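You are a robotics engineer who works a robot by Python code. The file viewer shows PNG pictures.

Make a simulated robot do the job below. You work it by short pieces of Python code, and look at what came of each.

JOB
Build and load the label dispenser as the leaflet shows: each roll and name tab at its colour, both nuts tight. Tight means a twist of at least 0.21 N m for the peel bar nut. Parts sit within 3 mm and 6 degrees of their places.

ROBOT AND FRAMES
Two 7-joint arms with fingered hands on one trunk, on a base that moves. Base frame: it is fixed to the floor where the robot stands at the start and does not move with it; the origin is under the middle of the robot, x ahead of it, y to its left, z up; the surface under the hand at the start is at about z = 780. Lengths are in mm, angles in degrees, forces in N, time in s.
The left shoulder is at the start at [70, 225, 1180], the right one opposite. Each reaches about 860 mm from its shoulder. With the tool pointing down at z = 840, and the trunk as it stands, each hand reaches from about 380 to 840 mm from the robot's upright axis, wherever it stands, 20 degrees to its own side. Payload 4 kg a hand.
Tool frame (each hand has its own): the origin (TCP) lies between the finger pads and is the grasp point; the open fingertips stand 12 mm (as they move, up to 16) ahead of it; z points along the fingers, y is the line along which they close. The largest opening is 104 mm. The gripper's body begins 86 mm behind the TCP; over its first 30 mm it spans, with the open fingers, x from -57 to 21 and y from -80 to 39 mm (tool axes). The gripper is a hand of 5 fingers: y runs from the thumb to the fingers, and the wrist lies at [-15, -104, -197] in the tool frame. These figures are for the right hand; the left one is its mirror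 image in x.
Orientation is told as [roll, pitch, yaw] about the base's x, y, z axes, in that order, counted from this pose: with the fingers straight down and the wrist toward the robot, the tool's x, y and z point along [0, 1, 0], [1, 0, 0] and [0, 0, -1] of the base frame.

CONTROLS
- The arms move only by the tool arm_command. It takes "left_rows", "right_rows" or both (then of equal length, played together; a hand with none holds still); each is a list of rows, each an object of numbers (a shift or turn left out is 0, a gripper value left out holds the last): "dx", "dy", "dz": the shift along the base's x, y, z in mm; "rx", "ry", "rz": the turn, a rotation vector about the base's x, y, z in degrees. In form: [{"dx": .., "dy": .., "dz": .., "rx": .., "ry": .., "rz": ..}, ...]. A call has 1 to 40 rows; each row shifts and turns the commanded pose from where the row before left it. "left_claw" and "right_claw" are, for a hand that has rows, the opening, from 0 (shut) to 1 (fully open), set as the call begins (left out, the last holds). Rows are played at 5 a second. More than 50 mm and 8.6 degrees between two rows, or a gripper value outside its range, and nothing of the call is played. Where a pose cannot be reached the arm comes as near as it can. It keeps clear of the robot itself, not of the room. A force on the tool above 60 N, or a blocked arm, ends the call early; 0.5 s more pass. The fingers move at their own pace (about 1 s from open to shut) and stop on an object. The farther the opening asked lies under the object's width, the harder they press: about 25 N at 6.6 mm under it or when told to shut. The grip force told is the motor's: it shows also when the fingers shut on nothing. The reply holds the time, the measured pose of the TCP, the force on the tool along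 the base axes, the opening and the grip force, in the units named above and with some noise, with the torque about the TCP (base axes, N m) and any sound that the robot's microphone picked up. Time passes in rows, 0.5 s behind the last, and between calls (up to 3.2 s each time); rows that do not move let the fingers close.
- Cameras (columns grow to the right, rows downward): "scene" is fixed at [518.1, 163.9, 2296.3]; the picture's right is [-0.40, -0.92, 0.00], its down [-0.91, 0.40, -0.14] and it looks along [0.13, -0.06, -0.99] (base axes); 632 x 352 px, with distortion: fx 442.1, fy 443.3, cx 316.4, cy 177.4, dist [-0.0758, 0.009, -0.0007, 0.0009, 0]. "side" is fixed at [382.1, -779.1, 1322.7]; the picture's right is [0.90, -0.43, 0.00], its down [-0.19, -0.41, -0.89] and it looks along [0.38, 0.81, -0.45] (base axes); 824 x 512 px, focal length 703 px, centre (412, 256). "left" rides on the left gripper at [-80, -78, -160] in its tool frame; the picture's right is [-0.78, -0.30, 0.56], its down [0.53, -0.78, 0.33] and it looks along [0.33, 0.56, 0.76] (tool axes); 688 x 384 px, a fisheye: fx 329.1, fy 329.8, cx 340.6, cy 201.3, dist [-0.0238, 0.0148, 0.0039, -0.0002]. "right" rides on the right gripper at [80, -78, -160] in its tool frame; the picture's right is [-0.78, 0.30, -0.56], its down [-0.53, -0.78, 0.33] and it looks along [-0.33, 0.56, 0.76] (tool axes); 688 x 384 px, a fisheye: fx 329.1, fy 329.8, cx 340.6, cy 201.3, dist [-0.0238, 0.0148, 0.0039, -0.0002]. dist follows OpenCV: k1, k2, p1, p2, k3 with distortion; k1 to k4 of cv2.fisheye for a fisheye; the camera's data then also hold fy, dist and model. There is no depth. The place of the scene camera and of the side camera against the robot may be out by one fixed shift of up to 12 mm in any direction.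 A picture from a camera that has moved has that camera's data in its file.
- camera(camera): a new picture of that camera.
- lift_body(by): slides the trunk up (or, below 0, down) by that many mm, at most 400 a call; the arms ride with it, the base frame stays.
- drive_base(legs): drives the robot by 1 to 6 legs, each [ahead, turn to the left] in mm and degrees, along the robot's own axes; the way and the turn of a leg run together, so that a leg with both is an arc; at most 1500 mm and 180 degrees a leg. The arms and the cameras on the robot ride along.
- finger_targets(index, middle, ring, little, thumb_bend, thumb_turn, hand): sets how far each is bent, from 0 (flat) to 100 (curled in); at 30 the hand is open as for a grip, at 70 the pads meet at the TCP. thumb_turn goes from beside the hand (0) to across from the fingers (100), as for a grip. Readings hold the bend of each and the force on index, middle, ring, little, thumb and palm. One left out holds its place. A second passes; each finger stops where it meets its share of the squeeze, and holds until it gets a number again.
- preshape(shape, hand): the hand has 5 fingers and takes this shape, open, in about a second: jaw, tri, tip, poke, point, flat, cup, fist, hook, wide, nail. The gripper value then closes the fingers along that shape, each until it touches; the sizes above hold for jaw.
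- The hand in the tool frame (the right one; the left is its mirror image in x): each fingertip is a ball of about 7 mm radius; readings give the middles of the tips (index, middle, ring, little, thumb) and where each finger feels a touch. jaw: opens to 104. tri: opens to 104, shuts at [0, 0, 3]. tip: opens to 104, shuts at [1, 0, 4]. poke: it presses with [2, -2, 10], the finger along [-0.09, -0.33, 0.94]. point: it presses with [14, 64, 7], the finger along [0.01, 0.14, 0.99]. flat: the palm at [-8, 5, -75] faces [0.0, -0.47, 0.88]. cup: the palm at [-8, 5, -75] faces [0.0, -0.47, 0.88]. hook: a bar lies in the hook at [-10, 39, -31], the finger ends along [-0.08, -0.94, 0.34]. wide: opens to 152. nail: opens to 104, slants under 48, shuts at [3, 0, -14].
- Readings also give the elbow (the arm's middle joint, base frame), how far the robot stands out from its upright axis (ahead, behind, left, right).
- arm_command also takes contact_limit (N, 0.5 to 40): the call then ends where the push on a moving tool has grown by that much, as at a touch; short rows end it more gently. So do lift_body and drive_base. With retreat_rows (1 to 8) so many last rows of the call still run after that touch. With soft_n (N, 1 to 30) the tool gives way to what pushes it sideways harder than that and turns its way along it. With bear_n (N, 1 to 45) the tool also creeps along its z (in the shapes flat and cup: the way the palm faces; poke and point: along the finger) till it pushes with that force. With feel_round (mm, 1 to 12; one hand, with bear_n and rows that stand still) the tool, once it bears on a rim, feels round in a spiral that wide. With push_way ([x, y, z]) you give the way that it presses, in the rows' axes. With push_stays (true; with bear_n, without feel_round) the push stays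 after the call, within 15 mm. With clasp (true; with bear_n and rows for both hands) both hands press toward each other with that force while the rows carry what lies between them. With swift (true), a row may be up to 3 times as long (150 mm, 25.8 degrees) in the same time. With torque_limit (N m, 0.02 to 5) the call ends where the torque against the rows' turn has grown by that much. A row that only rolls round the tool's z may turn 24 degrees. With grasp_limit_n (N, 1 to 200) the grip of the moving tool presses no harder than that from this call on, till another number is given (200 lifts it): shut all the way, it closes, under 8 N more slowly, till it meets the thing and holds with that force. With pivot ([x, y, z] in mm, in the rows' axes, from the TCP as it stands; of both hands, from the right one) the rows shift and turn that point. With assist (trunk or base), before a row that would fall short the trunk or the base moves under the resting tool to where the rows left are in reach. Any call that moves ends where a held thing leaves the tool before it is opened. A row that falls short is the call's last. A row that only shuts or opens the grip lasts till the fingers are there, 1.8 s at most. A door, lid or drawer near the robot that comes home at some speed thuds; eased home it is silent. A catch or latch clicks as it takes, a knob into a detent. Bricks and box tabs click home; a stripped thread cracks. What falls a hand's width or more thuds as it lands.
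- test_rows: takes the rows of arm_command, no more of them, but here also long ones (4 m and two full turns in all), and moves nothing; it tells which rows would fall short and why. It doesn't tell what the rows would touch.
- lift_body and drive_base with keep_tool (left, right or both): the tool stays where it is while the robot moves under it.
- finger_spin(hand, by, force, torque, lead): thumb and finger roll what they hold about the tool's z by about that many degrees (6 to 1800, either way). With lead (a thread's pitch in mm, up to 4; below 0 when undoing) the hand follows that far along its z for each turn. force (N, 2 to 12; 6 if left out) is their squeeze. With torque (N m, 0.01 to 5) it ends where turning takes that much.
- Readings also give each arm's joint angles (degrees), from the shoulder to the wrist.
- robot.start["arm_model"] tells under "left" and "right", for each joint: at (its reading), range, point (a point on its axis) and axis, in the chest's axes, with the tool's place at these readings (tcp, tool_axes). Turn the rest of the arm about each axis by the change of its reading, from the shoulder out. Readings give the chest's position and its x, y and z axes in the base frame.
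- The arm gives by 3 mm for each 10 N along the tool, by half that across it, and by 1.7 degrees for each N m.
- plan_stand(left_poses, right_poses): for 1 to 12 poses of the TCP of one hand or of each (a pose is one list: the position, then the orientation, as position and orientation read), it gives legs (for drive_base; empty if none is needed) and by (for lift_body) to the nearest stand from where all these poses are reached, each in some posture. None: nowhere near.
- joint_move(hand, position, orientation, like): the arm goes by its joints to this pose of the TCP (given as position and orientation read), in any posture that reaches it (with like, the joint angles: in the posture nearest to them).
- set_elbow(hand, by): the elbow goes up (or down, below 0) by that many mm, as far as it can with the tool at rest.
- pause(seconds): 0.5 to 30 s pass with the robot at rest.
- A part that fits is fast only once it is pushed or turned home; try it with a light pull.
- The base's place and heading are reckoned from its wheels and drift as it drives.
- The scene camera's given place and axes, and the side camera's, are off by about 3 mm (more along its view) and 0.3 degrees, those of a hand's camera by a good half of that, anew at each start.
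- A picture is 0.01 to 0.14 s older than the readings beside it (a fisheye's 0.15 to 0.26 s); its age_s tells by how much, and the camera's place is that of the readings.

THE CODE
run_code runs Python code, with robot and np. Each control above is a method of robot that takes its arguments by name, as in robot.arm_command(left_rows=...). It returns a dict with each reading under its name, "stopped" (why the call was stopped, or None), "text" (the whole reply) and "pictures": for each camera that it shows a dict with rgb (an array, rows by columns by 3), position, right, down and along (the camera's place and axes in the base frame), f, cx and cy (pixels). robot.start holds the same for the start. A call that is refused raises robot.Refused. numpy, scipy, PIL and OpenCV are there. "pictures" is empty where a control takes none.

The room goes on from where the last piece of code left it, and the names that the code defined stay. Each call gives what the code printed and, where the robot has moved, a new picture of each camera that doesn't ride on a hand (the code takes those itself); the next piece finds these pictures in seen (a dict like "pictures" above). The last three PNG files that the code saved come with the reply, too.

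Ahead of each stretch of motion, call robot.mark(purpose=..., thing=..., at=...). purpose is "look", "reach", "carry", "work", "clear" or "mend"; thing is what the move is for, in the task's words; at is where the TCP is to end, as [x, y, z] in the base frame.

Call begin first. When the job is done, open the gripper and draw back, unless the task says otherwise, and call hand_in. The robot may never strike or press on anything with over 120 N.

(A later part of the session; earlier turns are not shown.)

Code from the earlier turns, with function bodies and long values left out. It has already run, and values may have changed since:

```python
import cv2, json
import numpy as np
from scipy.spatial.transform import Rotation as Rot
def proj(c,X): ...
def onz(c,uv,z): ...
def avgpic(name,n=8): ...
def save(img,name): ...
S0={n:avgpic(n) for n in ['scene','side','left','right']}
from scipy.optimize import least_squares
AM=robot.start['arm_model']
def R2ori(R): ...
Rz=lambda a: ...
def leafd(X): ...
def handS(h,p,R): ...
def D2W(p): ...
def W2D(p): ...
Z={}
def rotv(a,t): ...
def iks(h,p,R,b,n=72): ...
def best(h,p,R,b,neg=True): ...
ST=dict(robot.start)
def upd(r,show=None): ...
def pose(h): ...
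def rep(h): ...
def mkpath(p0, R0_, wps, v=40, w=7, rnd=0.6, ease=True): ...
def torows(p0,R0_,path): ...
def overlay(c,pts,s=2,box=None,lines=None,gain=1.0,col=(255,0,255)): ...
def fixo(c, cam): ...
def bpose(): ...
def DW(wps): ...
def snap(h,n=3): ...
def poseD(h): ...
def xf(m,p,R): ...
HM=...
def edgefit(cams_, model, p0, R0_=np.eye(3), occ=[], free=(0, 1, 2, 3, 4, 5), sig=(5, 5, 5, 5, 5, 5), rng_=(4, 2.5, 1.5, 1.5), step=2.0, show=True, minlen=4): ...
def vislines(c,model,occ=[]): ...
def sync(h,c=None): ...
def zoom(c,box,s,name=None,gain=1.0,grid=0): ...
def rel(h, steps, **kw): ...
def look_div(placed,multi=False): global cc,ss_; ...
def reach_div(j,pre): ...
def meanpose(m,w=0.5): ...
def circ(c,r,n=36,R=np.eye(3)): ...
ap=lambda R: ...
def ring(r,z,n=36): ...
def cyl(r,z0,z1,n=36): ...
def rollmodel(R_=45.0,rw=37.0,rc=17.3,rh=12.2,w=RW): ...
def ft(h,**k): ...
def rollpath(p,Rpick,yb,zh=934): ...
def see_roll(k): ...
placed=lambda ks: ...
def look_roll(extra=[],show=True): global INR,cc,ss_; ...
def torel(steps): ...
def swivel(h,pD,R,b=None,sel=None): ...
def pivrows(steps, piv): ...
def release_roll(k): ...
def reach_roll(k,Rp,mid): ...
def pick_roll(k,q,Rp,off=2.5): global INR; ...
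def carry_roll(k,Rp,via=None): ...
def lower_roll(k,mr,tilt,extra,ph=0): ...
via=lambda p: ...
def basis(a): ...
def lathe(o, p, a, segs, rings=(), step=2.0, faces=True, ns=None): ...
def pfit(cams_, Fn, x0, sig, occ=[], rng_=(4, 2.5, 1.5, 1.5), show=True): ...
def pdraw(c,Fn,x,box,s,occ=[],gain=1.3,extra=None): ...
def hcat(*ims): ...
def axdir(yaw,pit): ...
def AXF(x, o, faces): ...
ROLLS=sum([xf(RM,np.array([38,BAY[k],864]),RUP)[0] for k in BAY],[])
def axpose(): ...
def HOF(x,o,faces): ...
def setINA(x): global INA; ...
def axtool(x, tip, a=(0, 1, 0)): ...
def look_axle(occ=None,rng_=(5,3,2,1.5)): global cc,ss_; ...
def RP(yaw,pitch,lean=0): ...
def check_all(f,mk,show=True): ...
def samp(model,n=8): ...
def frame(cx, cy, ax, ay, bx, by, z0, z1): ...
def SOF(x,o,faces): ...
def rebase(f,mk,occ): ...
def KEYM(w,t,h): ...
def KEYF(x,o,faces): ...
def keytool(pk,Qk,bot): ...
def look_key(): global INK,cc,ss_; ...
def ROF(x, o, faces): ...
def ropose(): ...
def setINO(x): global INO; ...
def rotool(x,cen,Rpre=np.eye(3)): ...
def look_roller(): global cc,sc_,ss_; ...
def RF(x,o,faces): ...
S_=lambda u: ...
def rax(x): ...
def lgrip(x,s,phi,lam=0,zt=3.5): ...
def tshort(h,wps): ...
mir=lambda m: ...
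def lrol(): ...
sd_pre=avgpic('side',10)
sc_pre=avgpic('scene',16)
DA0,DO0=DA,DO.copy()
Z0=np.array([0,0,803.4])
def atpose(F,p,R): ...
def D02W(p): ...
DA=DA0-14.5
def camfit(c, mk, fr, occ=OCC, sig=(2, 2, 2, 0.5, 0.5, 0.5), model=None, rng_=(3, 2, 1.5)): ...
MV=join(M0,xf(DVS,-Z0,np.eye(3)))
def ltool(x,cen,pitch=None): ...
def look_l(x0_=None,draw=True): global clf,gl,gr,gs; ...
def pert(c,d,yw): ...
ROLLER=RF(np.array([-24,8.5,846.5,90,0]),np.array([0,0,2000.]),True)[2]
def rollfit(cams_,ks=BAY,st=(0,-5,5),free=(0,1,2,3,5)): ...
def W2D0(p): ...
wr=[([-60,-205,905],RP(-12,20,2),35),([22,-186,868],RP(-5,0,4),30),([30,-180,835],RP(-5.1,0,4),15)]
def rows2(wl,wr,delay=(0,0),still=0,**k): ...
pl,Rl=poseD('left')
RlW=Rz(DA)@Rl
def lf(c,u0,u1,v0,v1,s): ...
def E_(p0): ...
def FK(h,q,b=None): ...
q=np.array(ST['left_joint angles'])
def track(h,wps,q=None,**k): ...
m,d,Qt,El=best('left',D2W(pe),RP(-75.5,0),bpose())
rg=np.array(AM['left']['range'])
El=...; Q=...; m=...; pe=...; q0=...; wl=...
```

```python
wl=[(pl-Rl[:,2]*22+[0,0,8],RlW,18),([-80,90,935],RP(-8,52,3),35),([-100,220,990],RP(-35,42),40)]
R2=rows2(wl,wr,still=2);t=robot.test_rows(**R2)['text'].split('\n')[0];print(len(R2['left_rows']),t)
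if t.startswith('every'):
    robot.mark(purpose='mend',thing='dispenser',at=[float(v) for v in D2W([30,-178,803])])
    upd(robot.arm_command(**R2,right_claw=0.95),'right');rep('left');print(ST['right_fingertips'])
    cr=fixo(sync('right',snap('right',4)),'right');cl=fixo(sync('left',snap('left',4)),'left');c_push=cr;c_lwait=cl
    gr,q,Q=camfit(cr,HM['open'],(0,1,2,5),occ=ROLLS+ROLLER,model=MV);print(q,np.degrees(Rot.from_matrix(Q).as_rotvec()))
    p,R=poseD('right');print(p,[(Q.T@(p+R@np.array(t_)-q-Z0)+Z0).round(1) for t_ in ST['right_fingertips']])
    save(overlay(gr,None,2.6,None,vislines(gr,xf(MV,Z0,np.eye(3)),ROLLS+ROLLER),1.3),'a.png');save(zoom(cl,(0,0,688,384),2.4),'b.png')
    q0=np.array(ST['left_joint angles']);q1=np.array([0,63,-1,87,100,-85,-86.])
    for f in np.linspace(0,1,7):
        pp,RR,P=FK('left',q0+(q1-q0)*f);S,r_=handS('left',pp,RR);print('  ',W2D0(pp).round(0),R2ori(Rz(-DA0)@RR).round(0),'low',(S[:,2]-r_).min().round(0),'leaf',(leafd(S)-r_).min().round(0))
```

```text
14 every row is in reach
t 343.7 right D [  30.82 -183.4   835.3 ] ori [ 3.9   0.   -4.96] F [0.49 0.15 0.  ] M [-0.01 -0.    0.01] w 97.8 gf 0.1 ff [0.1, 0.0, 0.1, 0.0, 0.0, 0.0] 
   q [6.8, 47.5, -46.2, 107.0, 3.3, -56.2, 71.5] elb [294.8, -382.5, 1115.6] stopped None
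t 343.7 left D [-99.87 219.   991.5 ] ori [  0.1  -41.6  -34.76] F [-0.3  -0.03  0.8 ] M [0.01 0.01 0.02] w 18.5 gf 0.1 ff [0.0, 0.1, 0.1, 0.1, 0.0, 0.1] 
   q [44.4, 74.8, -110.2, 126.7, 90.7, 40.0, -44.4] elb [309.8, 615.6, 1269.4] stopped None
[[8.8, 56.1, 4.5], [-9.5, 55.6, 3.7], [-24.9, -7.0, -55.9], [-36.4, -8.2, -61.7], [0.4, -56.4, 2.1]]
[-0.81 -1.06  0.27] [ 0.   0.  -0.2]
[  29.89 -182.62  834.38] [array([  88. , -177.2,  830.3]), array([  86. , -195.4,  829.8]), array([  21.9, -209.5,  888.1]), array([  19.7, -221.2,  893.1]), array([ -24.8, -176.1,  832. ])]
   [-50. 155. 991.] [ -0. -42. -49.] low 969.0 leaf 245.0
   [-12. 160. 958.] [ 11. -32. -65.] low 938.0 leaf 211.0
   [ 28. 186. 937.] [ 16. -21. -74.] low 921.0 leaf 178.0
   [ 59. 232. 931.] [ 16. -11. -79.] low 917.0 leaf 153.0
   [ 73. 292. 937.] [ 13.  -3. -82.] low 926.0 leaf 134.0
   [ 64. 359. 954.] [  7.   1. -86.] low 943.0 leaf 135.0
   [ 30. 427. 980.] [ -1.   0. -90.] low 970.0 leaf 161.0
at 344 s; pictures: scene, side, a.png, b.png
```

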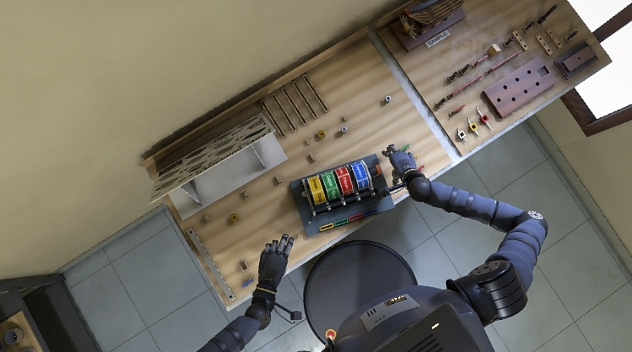

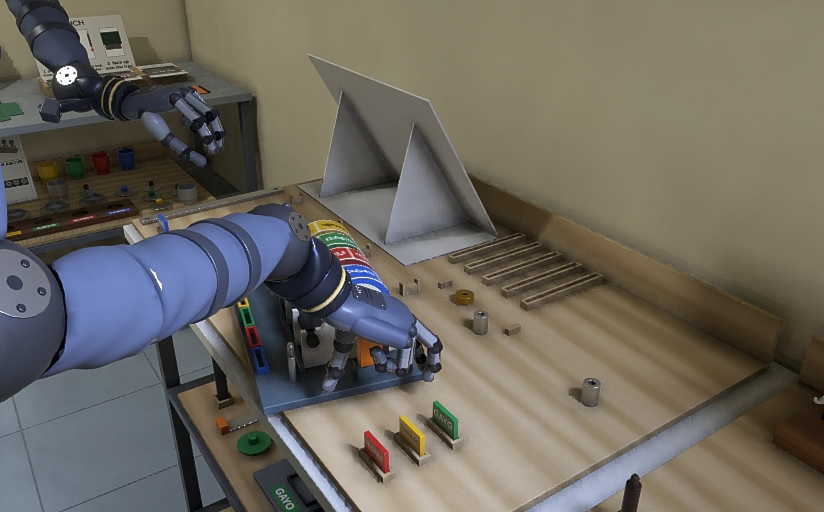

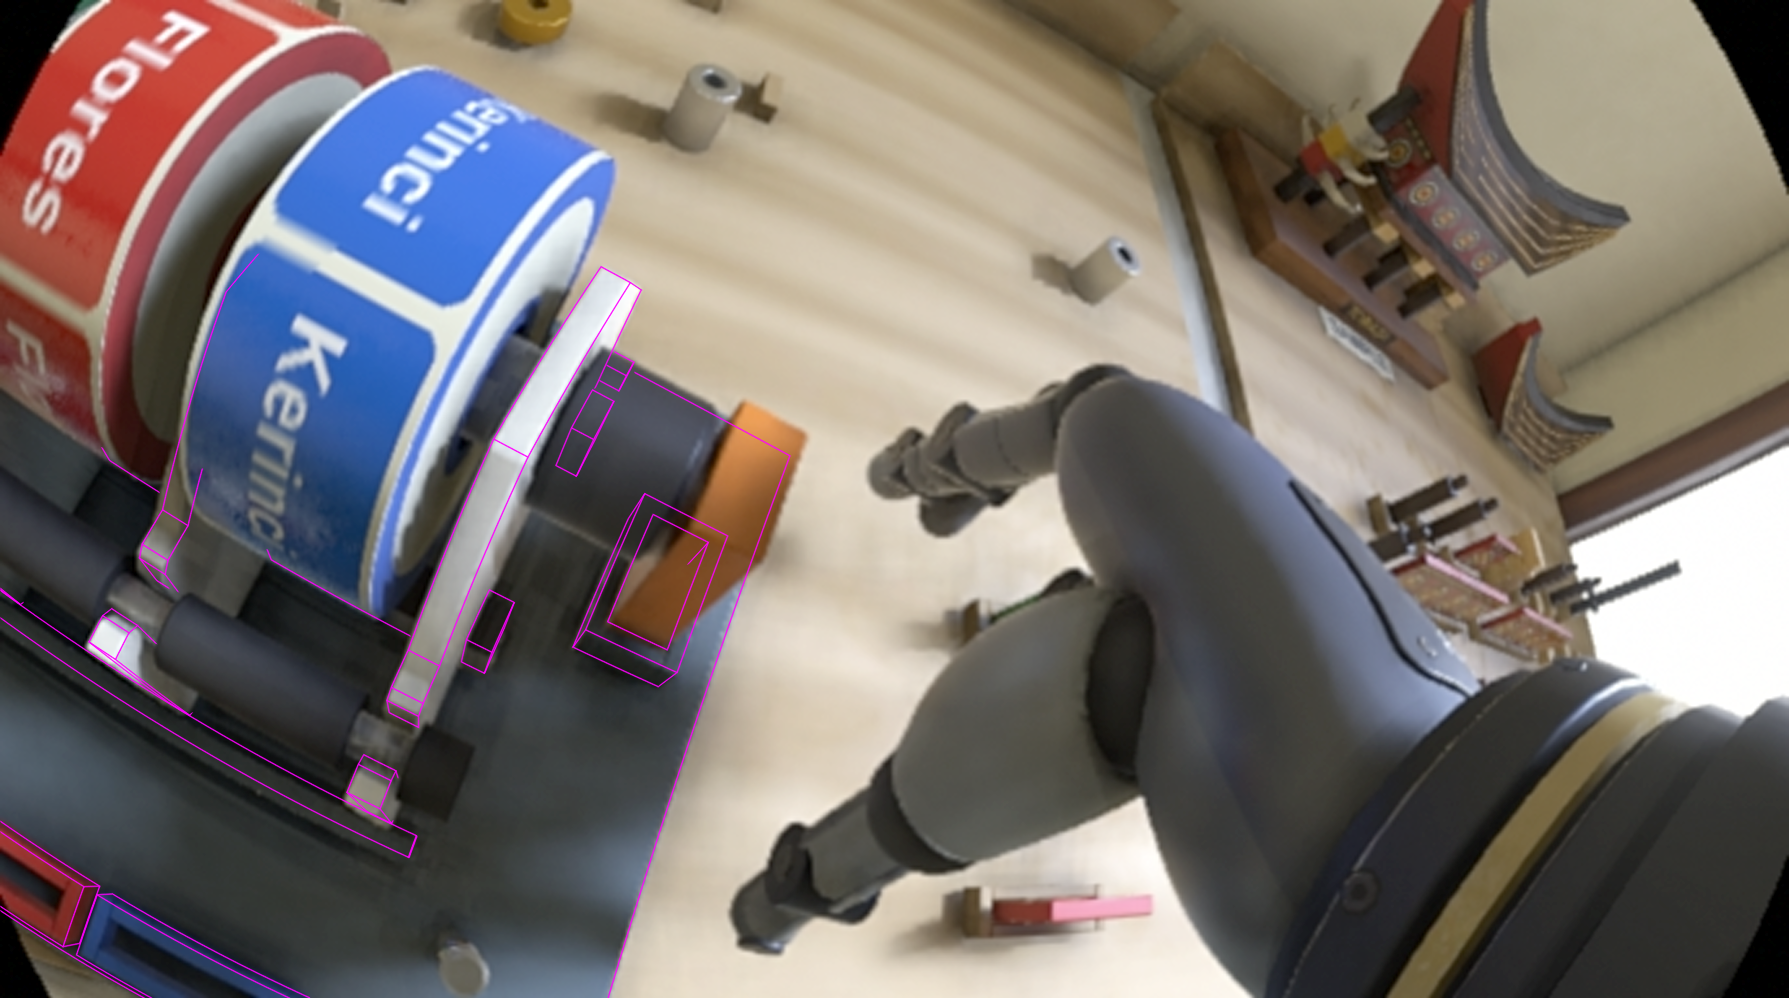

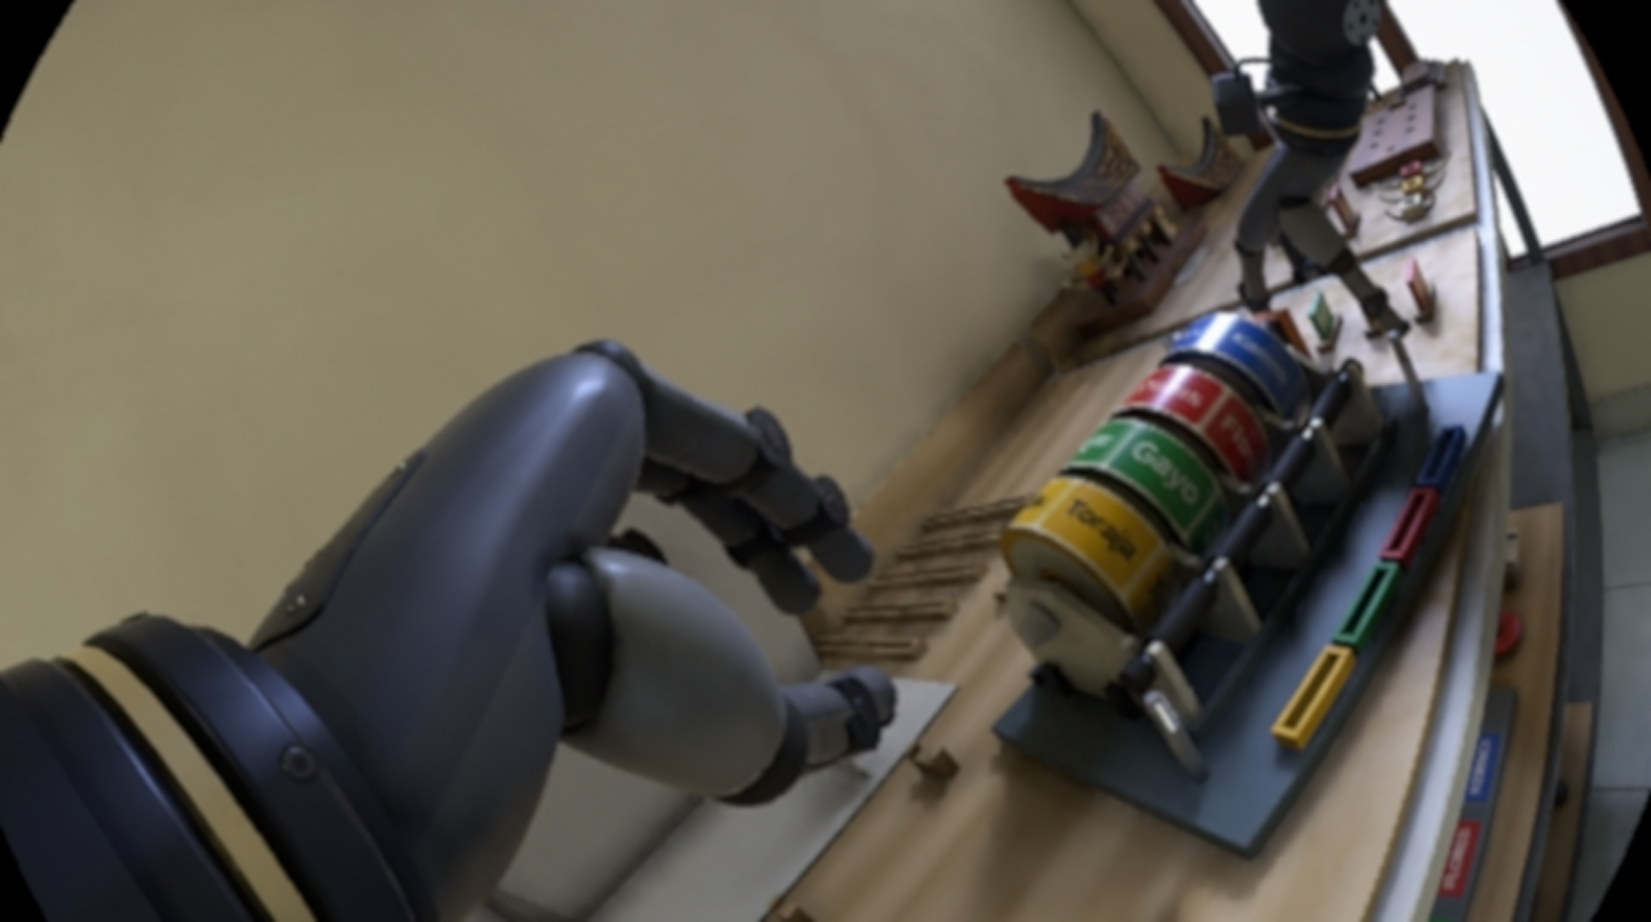

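```python
pw=D02W([32,424,980]);Rw=RP(-75.5,0)
robot.mark(purpose='clear',thing='roller',at=[float(v) for v in pw])
r=upd(robot.joint_move(hand='left',position=[float(v) for v in pw],orientation=[float(v) for v in R2ori(Rw)],like=[0,63,-1,87,100,-85,-86]),'left')
robot.mark(purpose='mend',thing='dispenser',at=[float(v) for v in D2W([26,-170,803.6])])
r=rel('right',[(-1.5,1,-8,0,-.3,0),(-1.5,2,-10,0,-.3,0),(-1,2,-8,0,-.2,0),(0,2,-4.8),(0,3,0),(0,2.5,0),(0,2,0),(0,2,0)],contact_limit=5)
cr=fixo(sync('right',snap('right',4)),'right');gr,q,Q=camfit(cr,HM['open'],(0,1,2,5),occ=ROLLS+ROLLER,model=MV);print(q,np.degrees(Rot.from_matrix(Q).as_rotvec()))
p,R=poseD('right');print(p,[(Q.T@(p+R@np.array(t_)-q-Z0)+Z0).round(1) for t_ in ST['right_fingertips']],ST['right_touch'])
save(overlay(gr,None,2.6,None,vislines(gr,xf(MV,Z0,np.eye(3)),ROLLS+ROLLER),1.3),'a.png');save(zoom(avgpic('side',4),(290,300,470,440),7),'b.png')
```

```text
t 347.5 left D [-88.31 499.8  981.3 ] ori [  0.3   -0.1  -75.26] F [ 0.33 -0.27  0.7 ] M [ 0.04 -0.02  0.01] w 18.5 gf 0.0 ff [0.0, 0.1, 0.1, 0.0, 0.0, 0.0] 
   q [-0.6, 63.1, -0.7, 87.9, 100.2, -84.0, -86.0] elb [256.7, 595.5, 1197.9] stopped None
t 350.1 right D [  26.81 -167.22  804.8 ] ori [ 4.2  -0.6  -5.06] F [ 0.46 -3.67  0.6 ] M [0.02 0.03 0.06] w 97.8 gf 0.0 ff [1.0, 0.0, 0.0, 0.0, 2.5, 0.0] 
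   q [5.5, 42.7, -46.9, 102.1, -2.0, -53.8, 72.7] elb [289.1, -360.5, 1098.5] stopped None
[ 1.14 -0.94  2.12] [ 0.    0.   -0.27]
[  24.46 -167.81  803.07] [array([  82. , -162.9,  797.8]), array([  78.8, -180.6,  797.2]), array([  14.1, -194.9,  854.8]), array([  11.8, -206.7,  859.7]), array([ -33.2, -164.3,  797.7])] [[13.9, 55.5, 1.7], None, None, None, [3.7, -55.8, 1.3]]
at 350 s; pictures: scene, side, a.png, b.png
```

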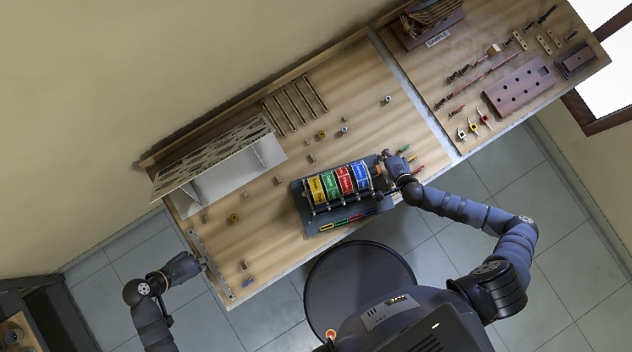

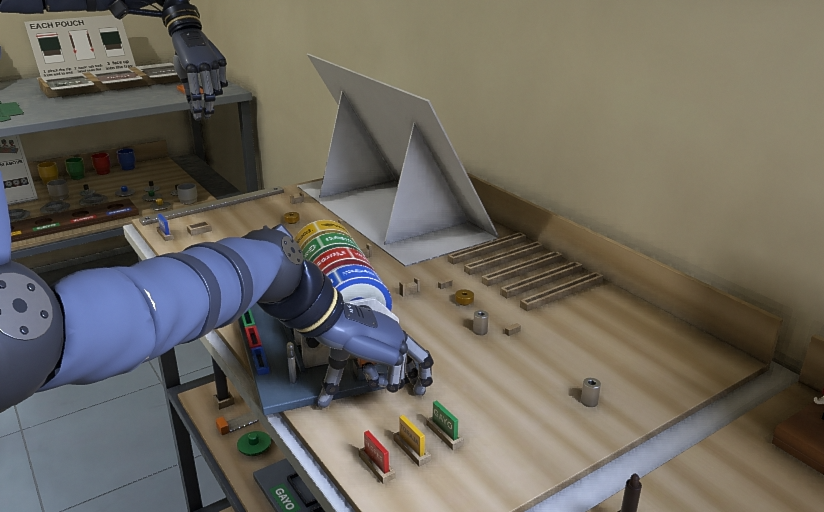

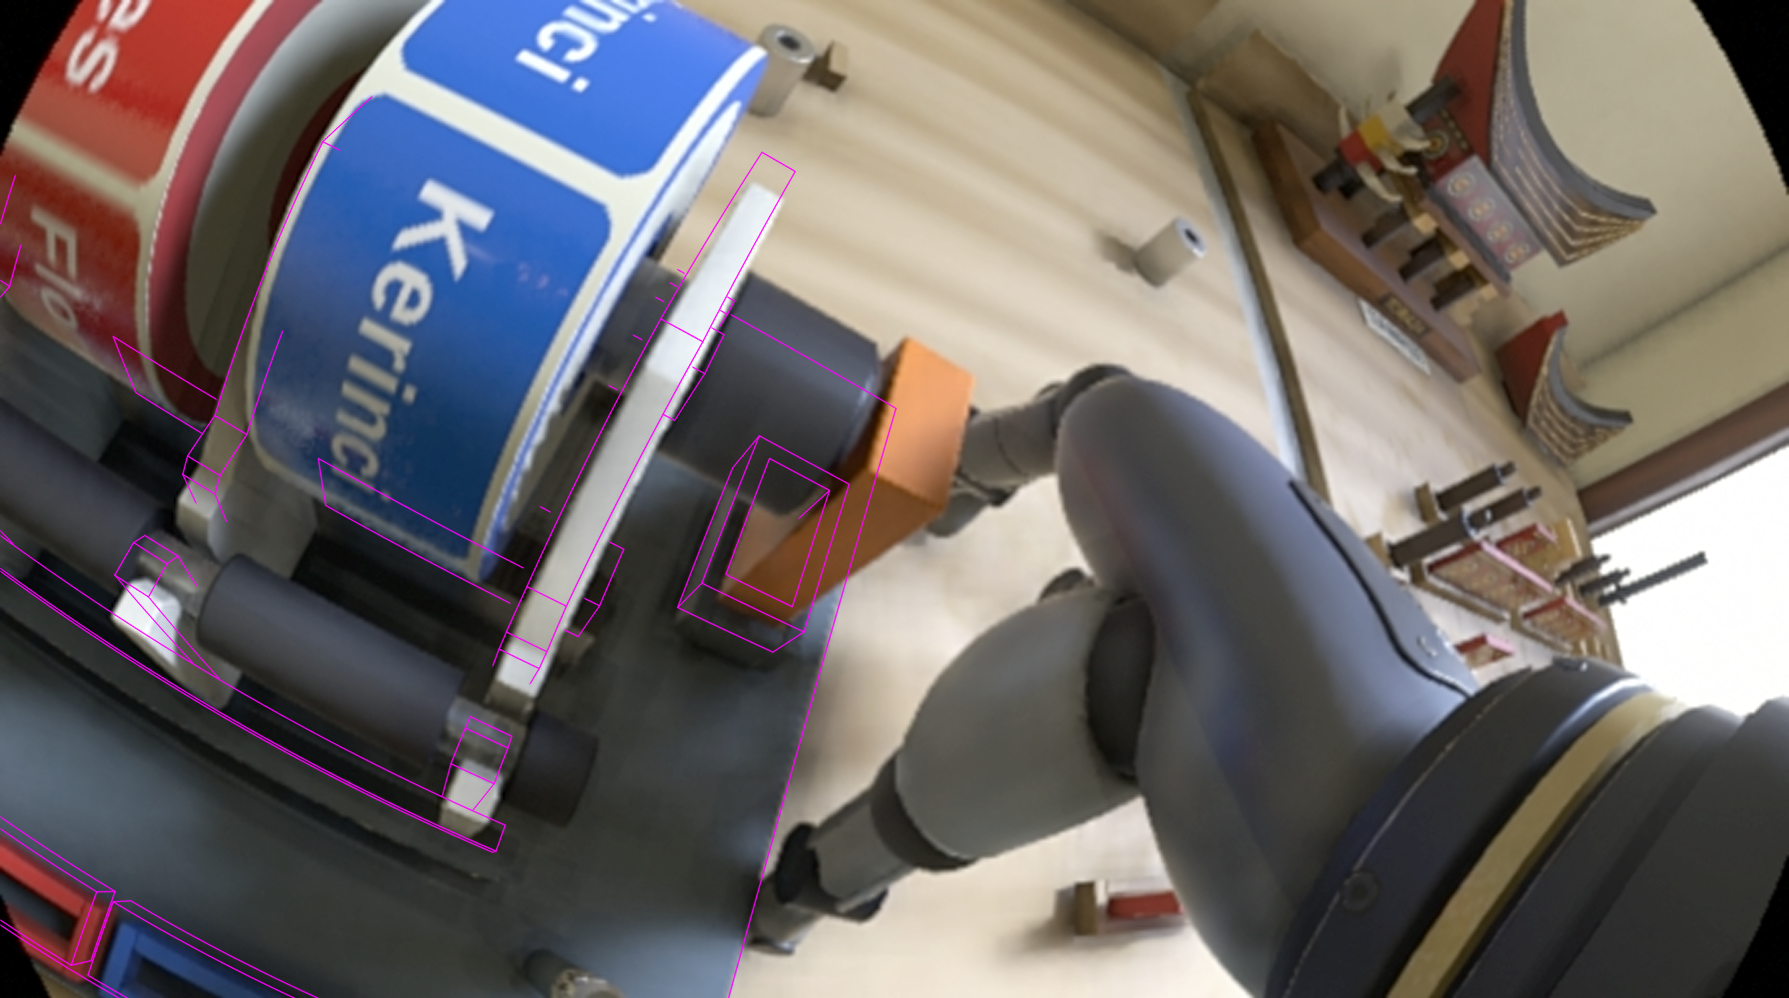

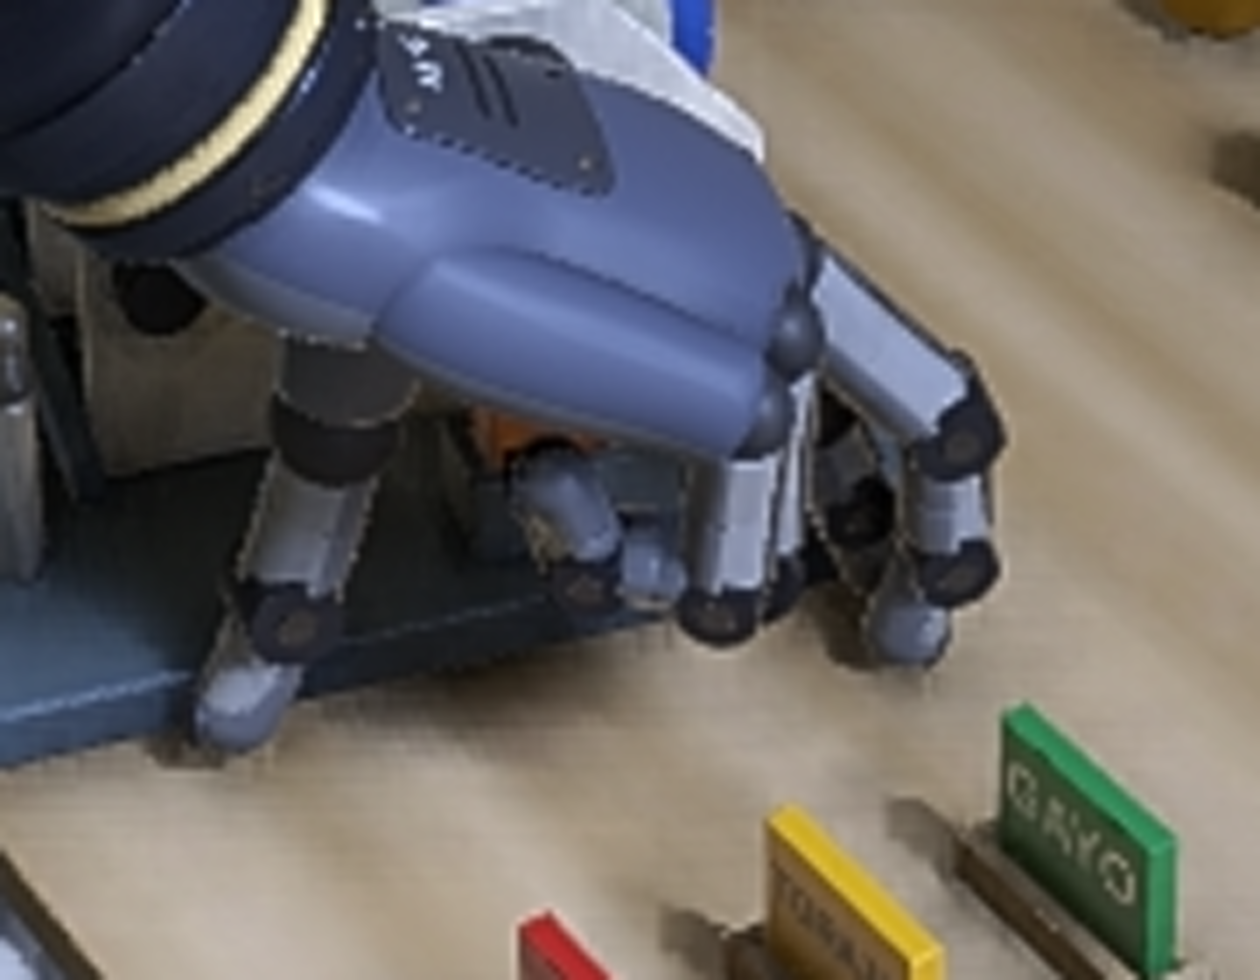

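```python
def pushpath(cur,yawcur,f0,f1,n,extra=None):
    # dispenser now at cur (base xy) with heading yawcur -> DO0, DA0; poses of the TCP at fractions
    p,R=pose('right');th=DA0-yawcur;A=Rz(th)[:2,:2];pole=np.linalg.solve(np.eye(2)-A,DO0[:2]-A@cur[:2]);pole=np.r_[pole,0];out=[]
    for f in np.linspace(f0,f1,n+1)[1:]: out.append((pole+Rz(th*f)@(p-pole),Rz(th*f)@R))
    return out
cur=D2W([-1,-1,0]);path=pushpath(cur,DA-.2,0,.78,17)
path=[(pp+[0,0,.4*min(1,(i+1)/3)],RR@Rot.from_euler('y',3*min(1,(i+1)/3),degrees=True).as_matrix()) for i,(pp,RR) in enumerate(path)]
print(W2D0(path[-1][0]),R2ori(Rz(-DA0)@path[-1][1]))
rows=torows(*pose('right'),path);t=robot.test_rows(right_rows=rows)['text'].split('\n')[0];print(t)
if t.startswith('every') and R2ori(Rz(-DA0)@path[-1][1])[0]>6:
    robot.mark(purpose='mend',thing='dispenser',at=[float(v) for v in path[-1][0]])
    r=upd(robot.arm_command(right_rows=rows+[{}],contact_limit=38),'right');print(ST['right_fingertips'],ST['right_touch'])
    scn=fixo(avgpic('scene',12),'scene')
    f=.72;p0=E_([-9.3*(1-f),-83*(1-f),803.4])
    q,Q=edgefit([(scn,None,1)],MV,p0,Rz(14.7*f),occ=atpose(ROLLS,p0,Rz(14.7*f)),free=(0,1,5),sig=(5,5,1,1,1,2),rng_=(5,4,2.5,1.5));print(W2D0(D2W(q)),np.degrees(Rot.from_matrix(Q).as_rotvec())[2]-14.5)
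    save(overlay(scn,None,10,(260,145,400,255),vislines(scn,xf(MV,q,Q),atpose(ROLLS,q,Q))),'a.png')
```

```text
[  16.34 -186.36  803.47] [ 7.2  -0.66 -8.14]
every row is in reach
t 354.2 right D [  56.14 -109.05  803.5 ] ori [ 5.9  -1.    3.94] F [  5.3 -24.2   2. ] M [-0.06 -0.09 -1.02] w 92.9 gf 0.0 ff [19.5, 1.3, 0.0, 0.1, 5.5, 0.0] 
   q [13.1, 36.6, -51.0, 96.0, 2.6, -50.1, 63.5] elb [325.1, -331.2, 1084.7] stopped None
[[8.1, 60.5, 1.8], [-9.8, 57.1, 4.0], [-24.9, -7.0, -55.9], [-36.4, -8.2, -61.7], [-5.0, -54.7, 0.9]] [[12.4, 65.4, 4.1], [-13.3, 59.5, 12.6], None, None, [-1.7, -61.8, 6.5]]
fit [ -0.07  45.72 803.4 ] rot [0.   0.   9.57] d [  9.2  -12.88   0.     0.     0.    -1.01] n [2138] mad 0.61
[  3.08 -38.02 803.4 ] -4.929394499379518
at 355 s; pictures: scene, side, a.png
```

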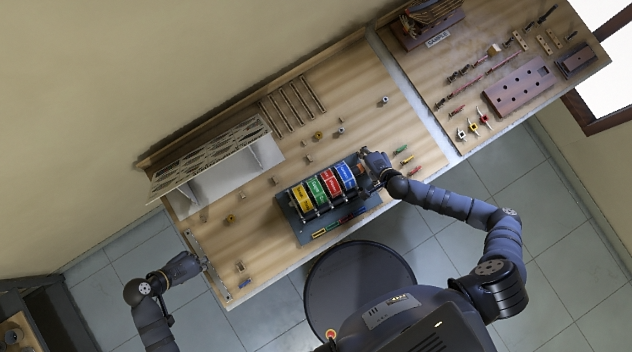

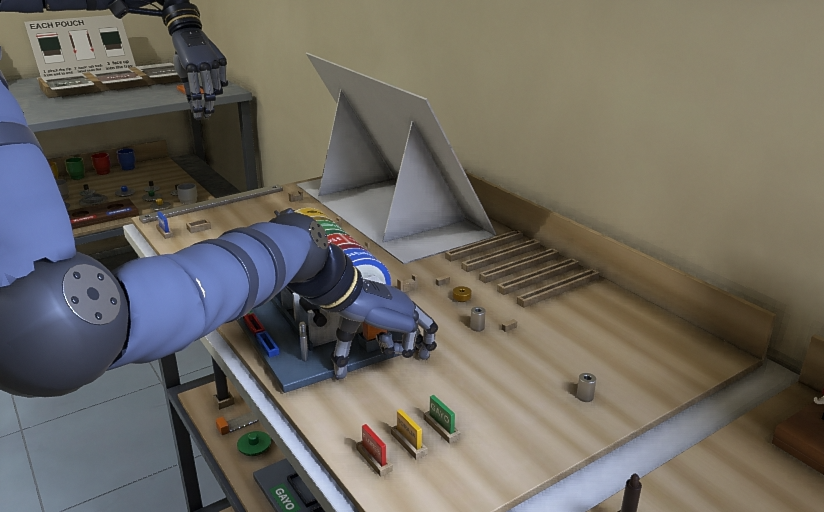

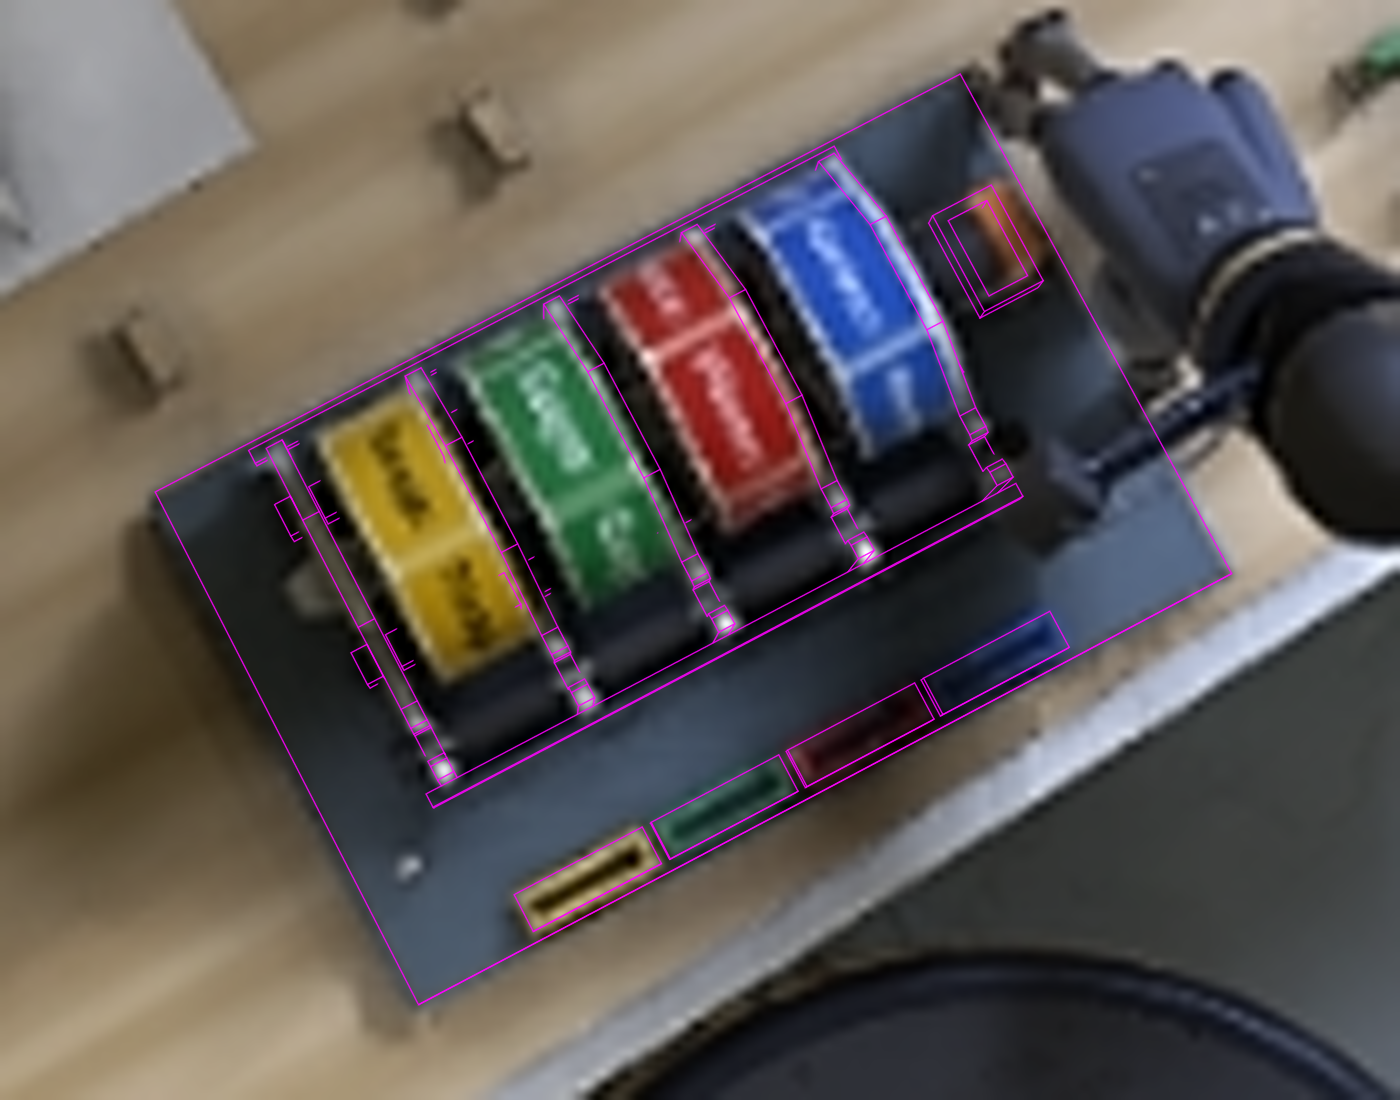

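```python
sdn=avgpic('side',8)
A=[S0['scene']['rgb'],sc_pre['rgb'],scn['rgb']]
save(np.vstack([cv2.resize(a[20:330,120:500],None,fx=2.2,fy=2.2,interpolation=cv2.INTER_CUBIC) for a in A]),'a.png')
g=lambda a:cv2.cvtColor(a,cv2.COLOR_RGB2GRAY)
ana=lambda a,b:np.dstack([g(a),g(b),g(b)])
save(hcat(cv2.resize(ana(A[0],A[1])[20:330,120:500],None,fx=2.6,fy=2.6,interpolation=cv2.INTER_CUBIC),cv2.resize(ana(A[1],A[2])[20:330,120:500],None,fx=2.6,fy=2.6,interpolation=cv2.INTER_CUBIC)),'b.png')
save(cv2.resize(ana(sd_pre['rgb'],sdn['rgb']),None,fx=2.3,fy=2.3,interpolation=cv2.INTER_CUBIC),'c.png')
```

```text
at 356 s; pictures: b.png, c.png
```

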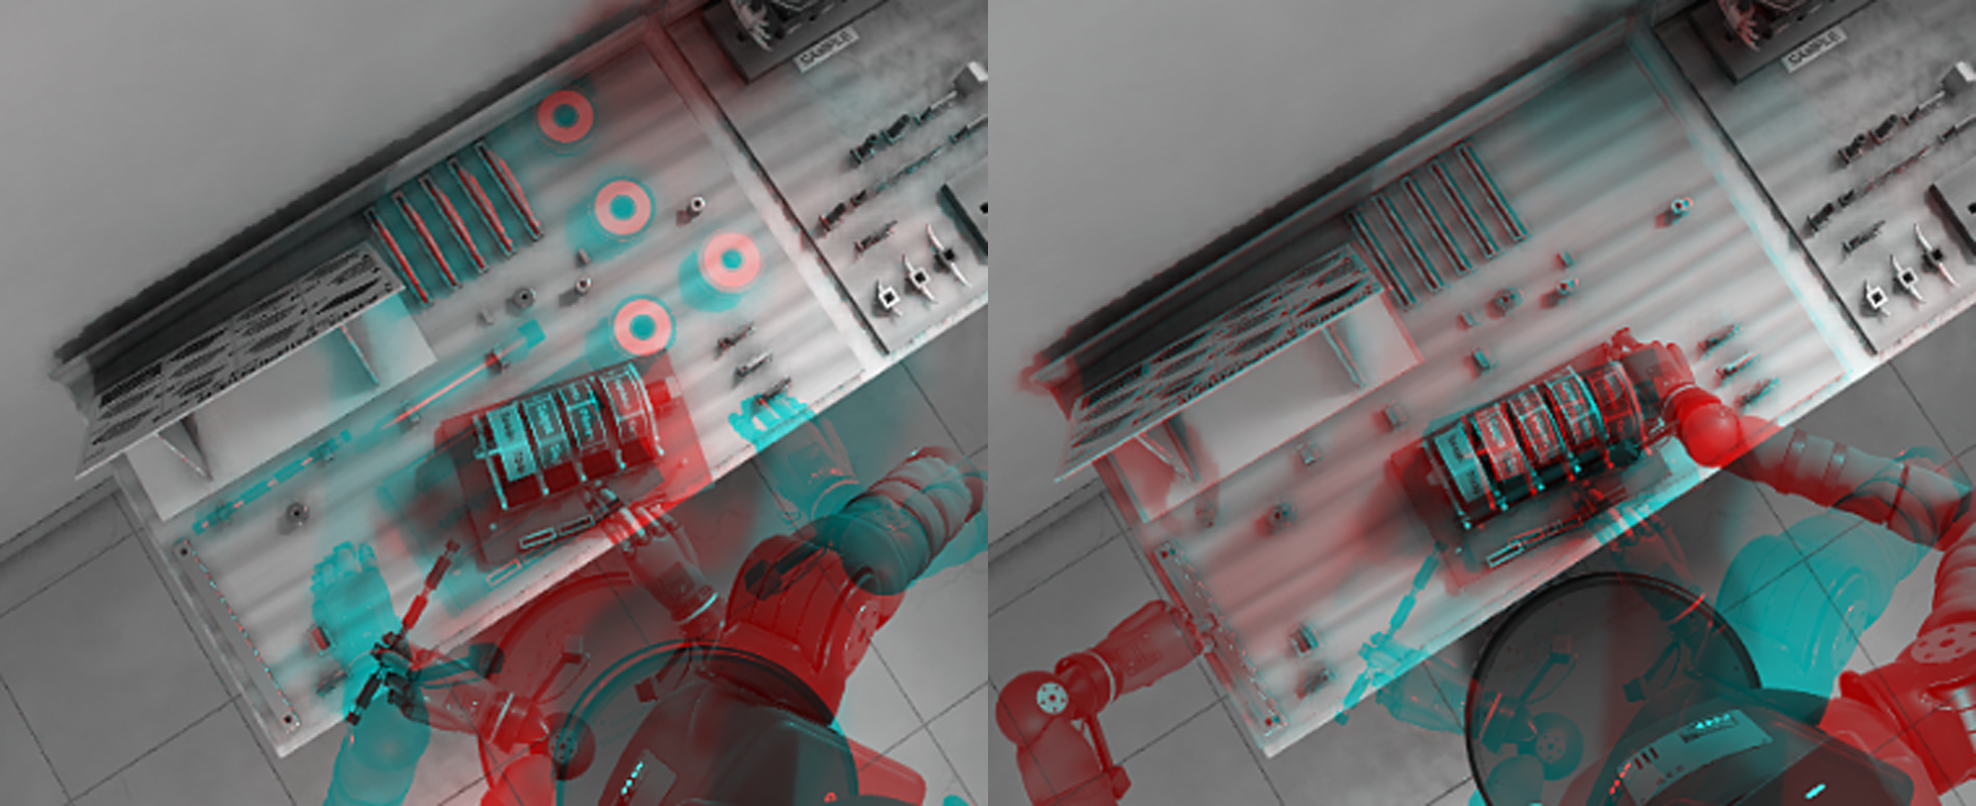

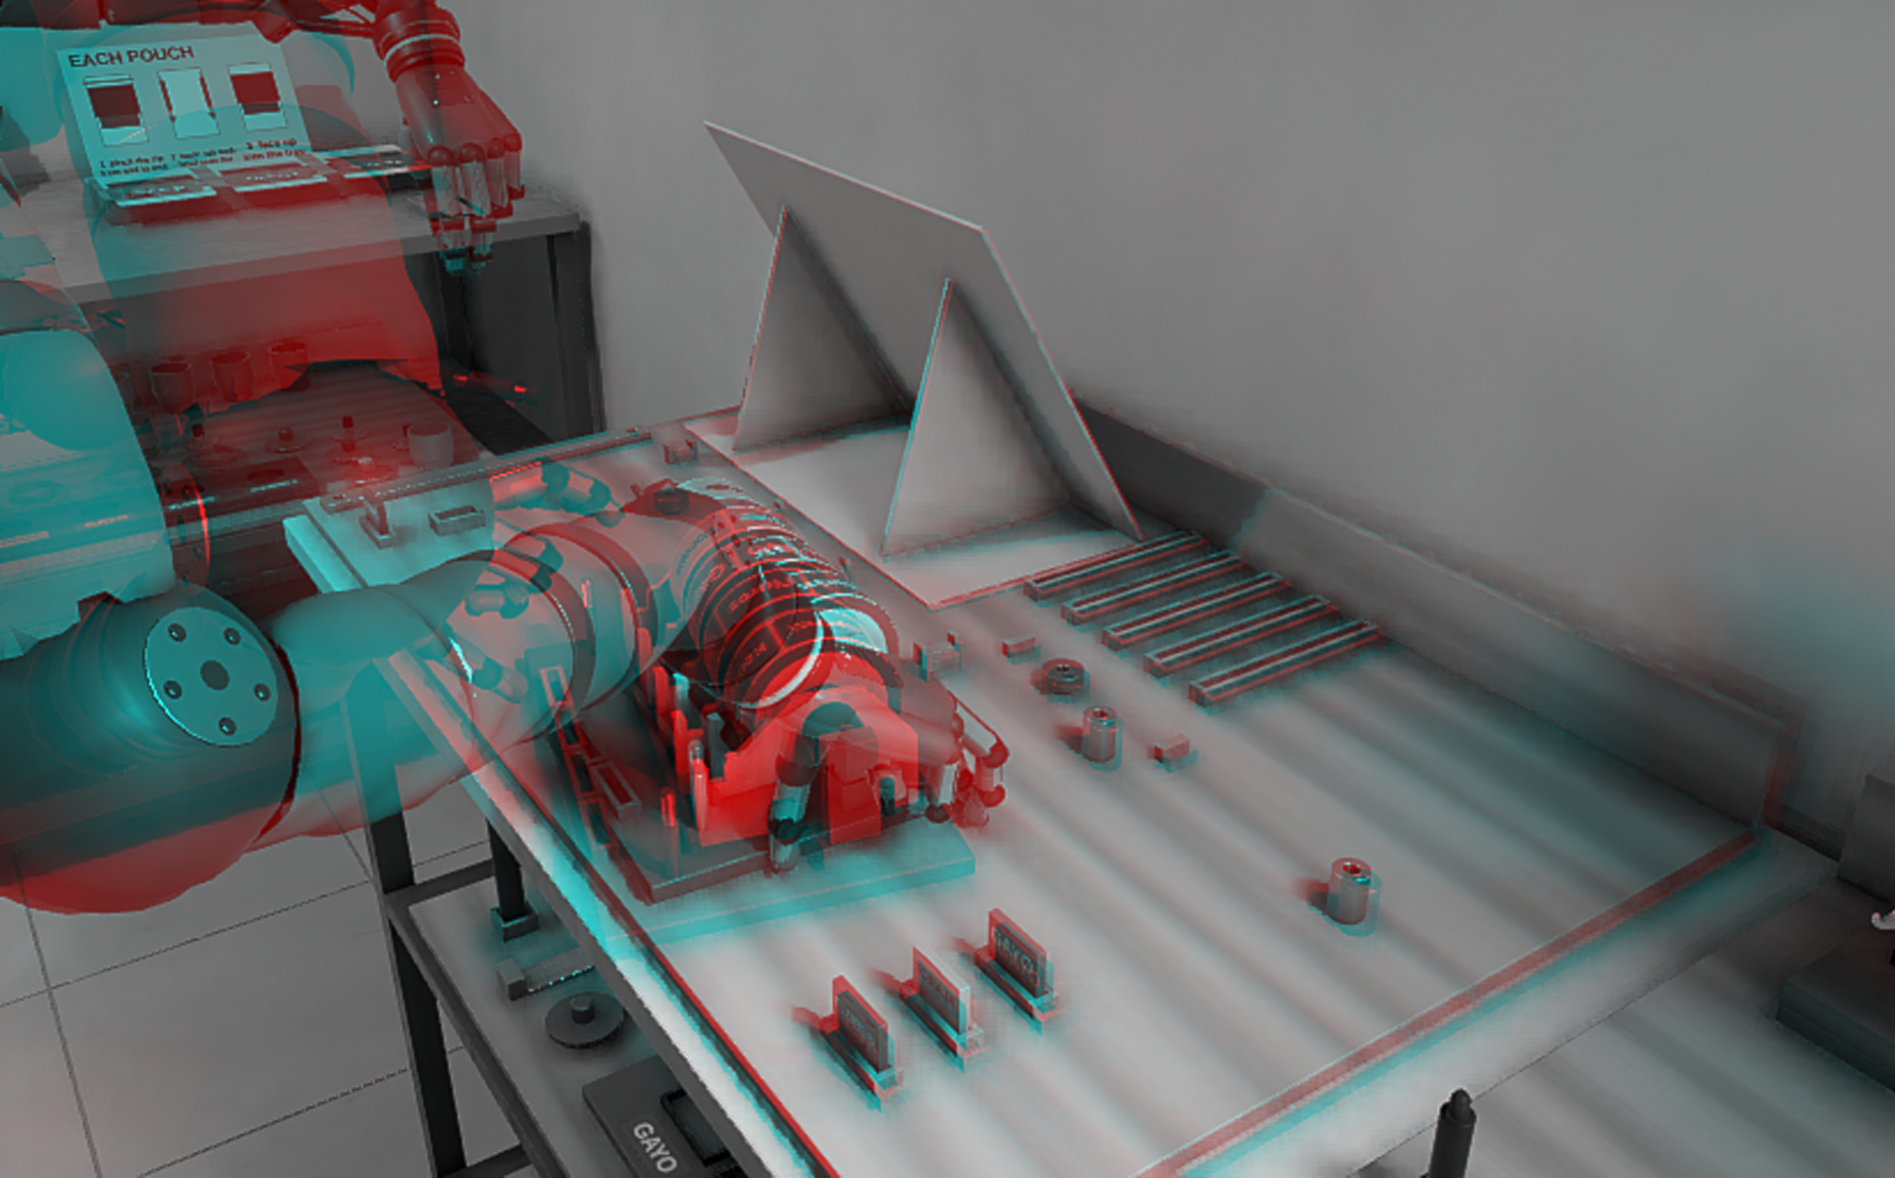

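```python
def track_pts(cA,cB,P,z,w=9,srch=12):
    a=cA['rgb'].astype(np.float32);b=cB['rgb'].astype(np.float32);out=[]
    nz=lambda im:im/(cv2.GaussianBlur(im,(0,0),6).mean(2,keepdims=True)+10)
    a=nz(a);b=nz(b)
    for p in P:
        u=proj(cA,D02W(p))[0].round().astype(int);T_=cv2.resize(a[u[1]-w:u[1]+w+1,u[0]-w:u[0]+w+1],None,fx=8,fy=8,interpolation=cv2.INTER_CUBIC)
        S=cv2.resize(b[u[1]-w-srch:u[1]+w+srch+1,u[0]-w-srch:u[0]+w+srch+1],None,fx=8,fy=8,interpolation=cv2.INTER_CUBIC)
        m=cv2.matchTemplate(S,T_,cv2.TM_CCOEFF_NORMED);_,sc_,_,ij=cv2.minMaxLoc(m);d=np.array(ij)/8-srch
        out.append((W2D0(onz(cA,u,p[2])),W2D0(onz(cA,u+d,p[2])),sc_))
    return out
def boardfit(tr):
    A=np.array([t[0][:2] for t in tr]);B=np.array([t[1][:2] for t in tr]);w=np.array([t[2]>.6 for t in tr])*1.
    f=lambda x:((A@Rz(x[2])[:2,:2].T+x[:2]-B)*w[:,None]).ravel();s=least_squares(f,[0,10,0],loss='soft_l1');print('board shift',s.x.round(2),'n',w.sum(),'res',abs(s.fun).mean().round(2));return s.x
PS=[[178,-205,810],[189,-396,810],[207,-132,800],[13,-350,810],[-32,-350,810],[-76,-350,810],[205,-225,795],[205,-65,795],[260,-130,797],[370,-140,797]]
sA=fixo(sd_pre,'side');sdn2=avgpic('side',6)
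for nm,c in[('right after',seen['side']),('sdn',sdn),('now',sdn2)]:
    print(nm,end=' ');boardfit(track_pts(sA,c,PS,0))
PC=PS+[[123,274,800],[-87,350,810],[-31,332,797],[160,427,799],[-95,421,799],[158,78,800],[175,215,800]]
scA=fixo(sc_pre,'scene');scn2=avgpic('scene',12)
for nm,c in[('scn',scn),('now',scn2)]:
    print(nm,end=' ');tr=track_pts(scA,c,PC,0,w=5,srch=7);boardfit(tr)
for t in tr: print(t[0].round(0),(t[1]-t[0]).round(1),round(t[2],2))
```

```text
right after board shift [ 2.77 10.15  0.03] n 10.0 res 0.64
sdn board shift [ 2.73 10.16  0.04] n 10.0 res 0.65
now board shift [ 2.73 10.16  0.04] n 10.0 res 0.65
scn board shift [ 2.84 10.1   0.05] n 17.0 res 1.84
now board shift [ 2.77 10.1   0.07] n 17.0 res 0.43
[ 179. -206.  810.] [ 2.8 10.1  0. ] 0.94
[ 190. -398.  810.] [2.9 9.8 0. ] 0.95
[ 207. -133.  800.] [ 2.2 10.   0. ] 0.88
[  12. -349.  810.] [3.3 9.3 0. ] 0.95
[ -33. -348.  810.] [ 3.3 10.9  0. ] 0.92
[ -75. -349.  810.] [3.6 9.6 0. ] 0.94
[ 206. -224.  795.] [ 3.4 10.4  0. ] 0.95
[205. -65. 795.] [ 2.3 11.   0. ] 0.95
[ 261. -130.  797.] [1.9 9.7 0. ] 0.88
[ 371. -141.  797.] [ 3.4 10.4  0. ] 0.92
[124. 273. 800.] [ 2.6 10.4  0. ] 0.79
[-88. 349. 810.] [ 2.  10.1  0. ] 0.89
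[-30. 331. 797.] [ 2.4 10.   0. ] 0.93
[161. 427. 799.] [ 2.6 10.5  0. ] 0.64
[-94. 422. 799.] [2.1 9.6 0. ] 0.82
[159.  78. 800.] [ 4.1 11.2  0. ] 0.9
[175. 213. 800.] [ 2.7 11.5  0. ] 0.91
at 356 s; pictures: none, as the robot has not moved
```

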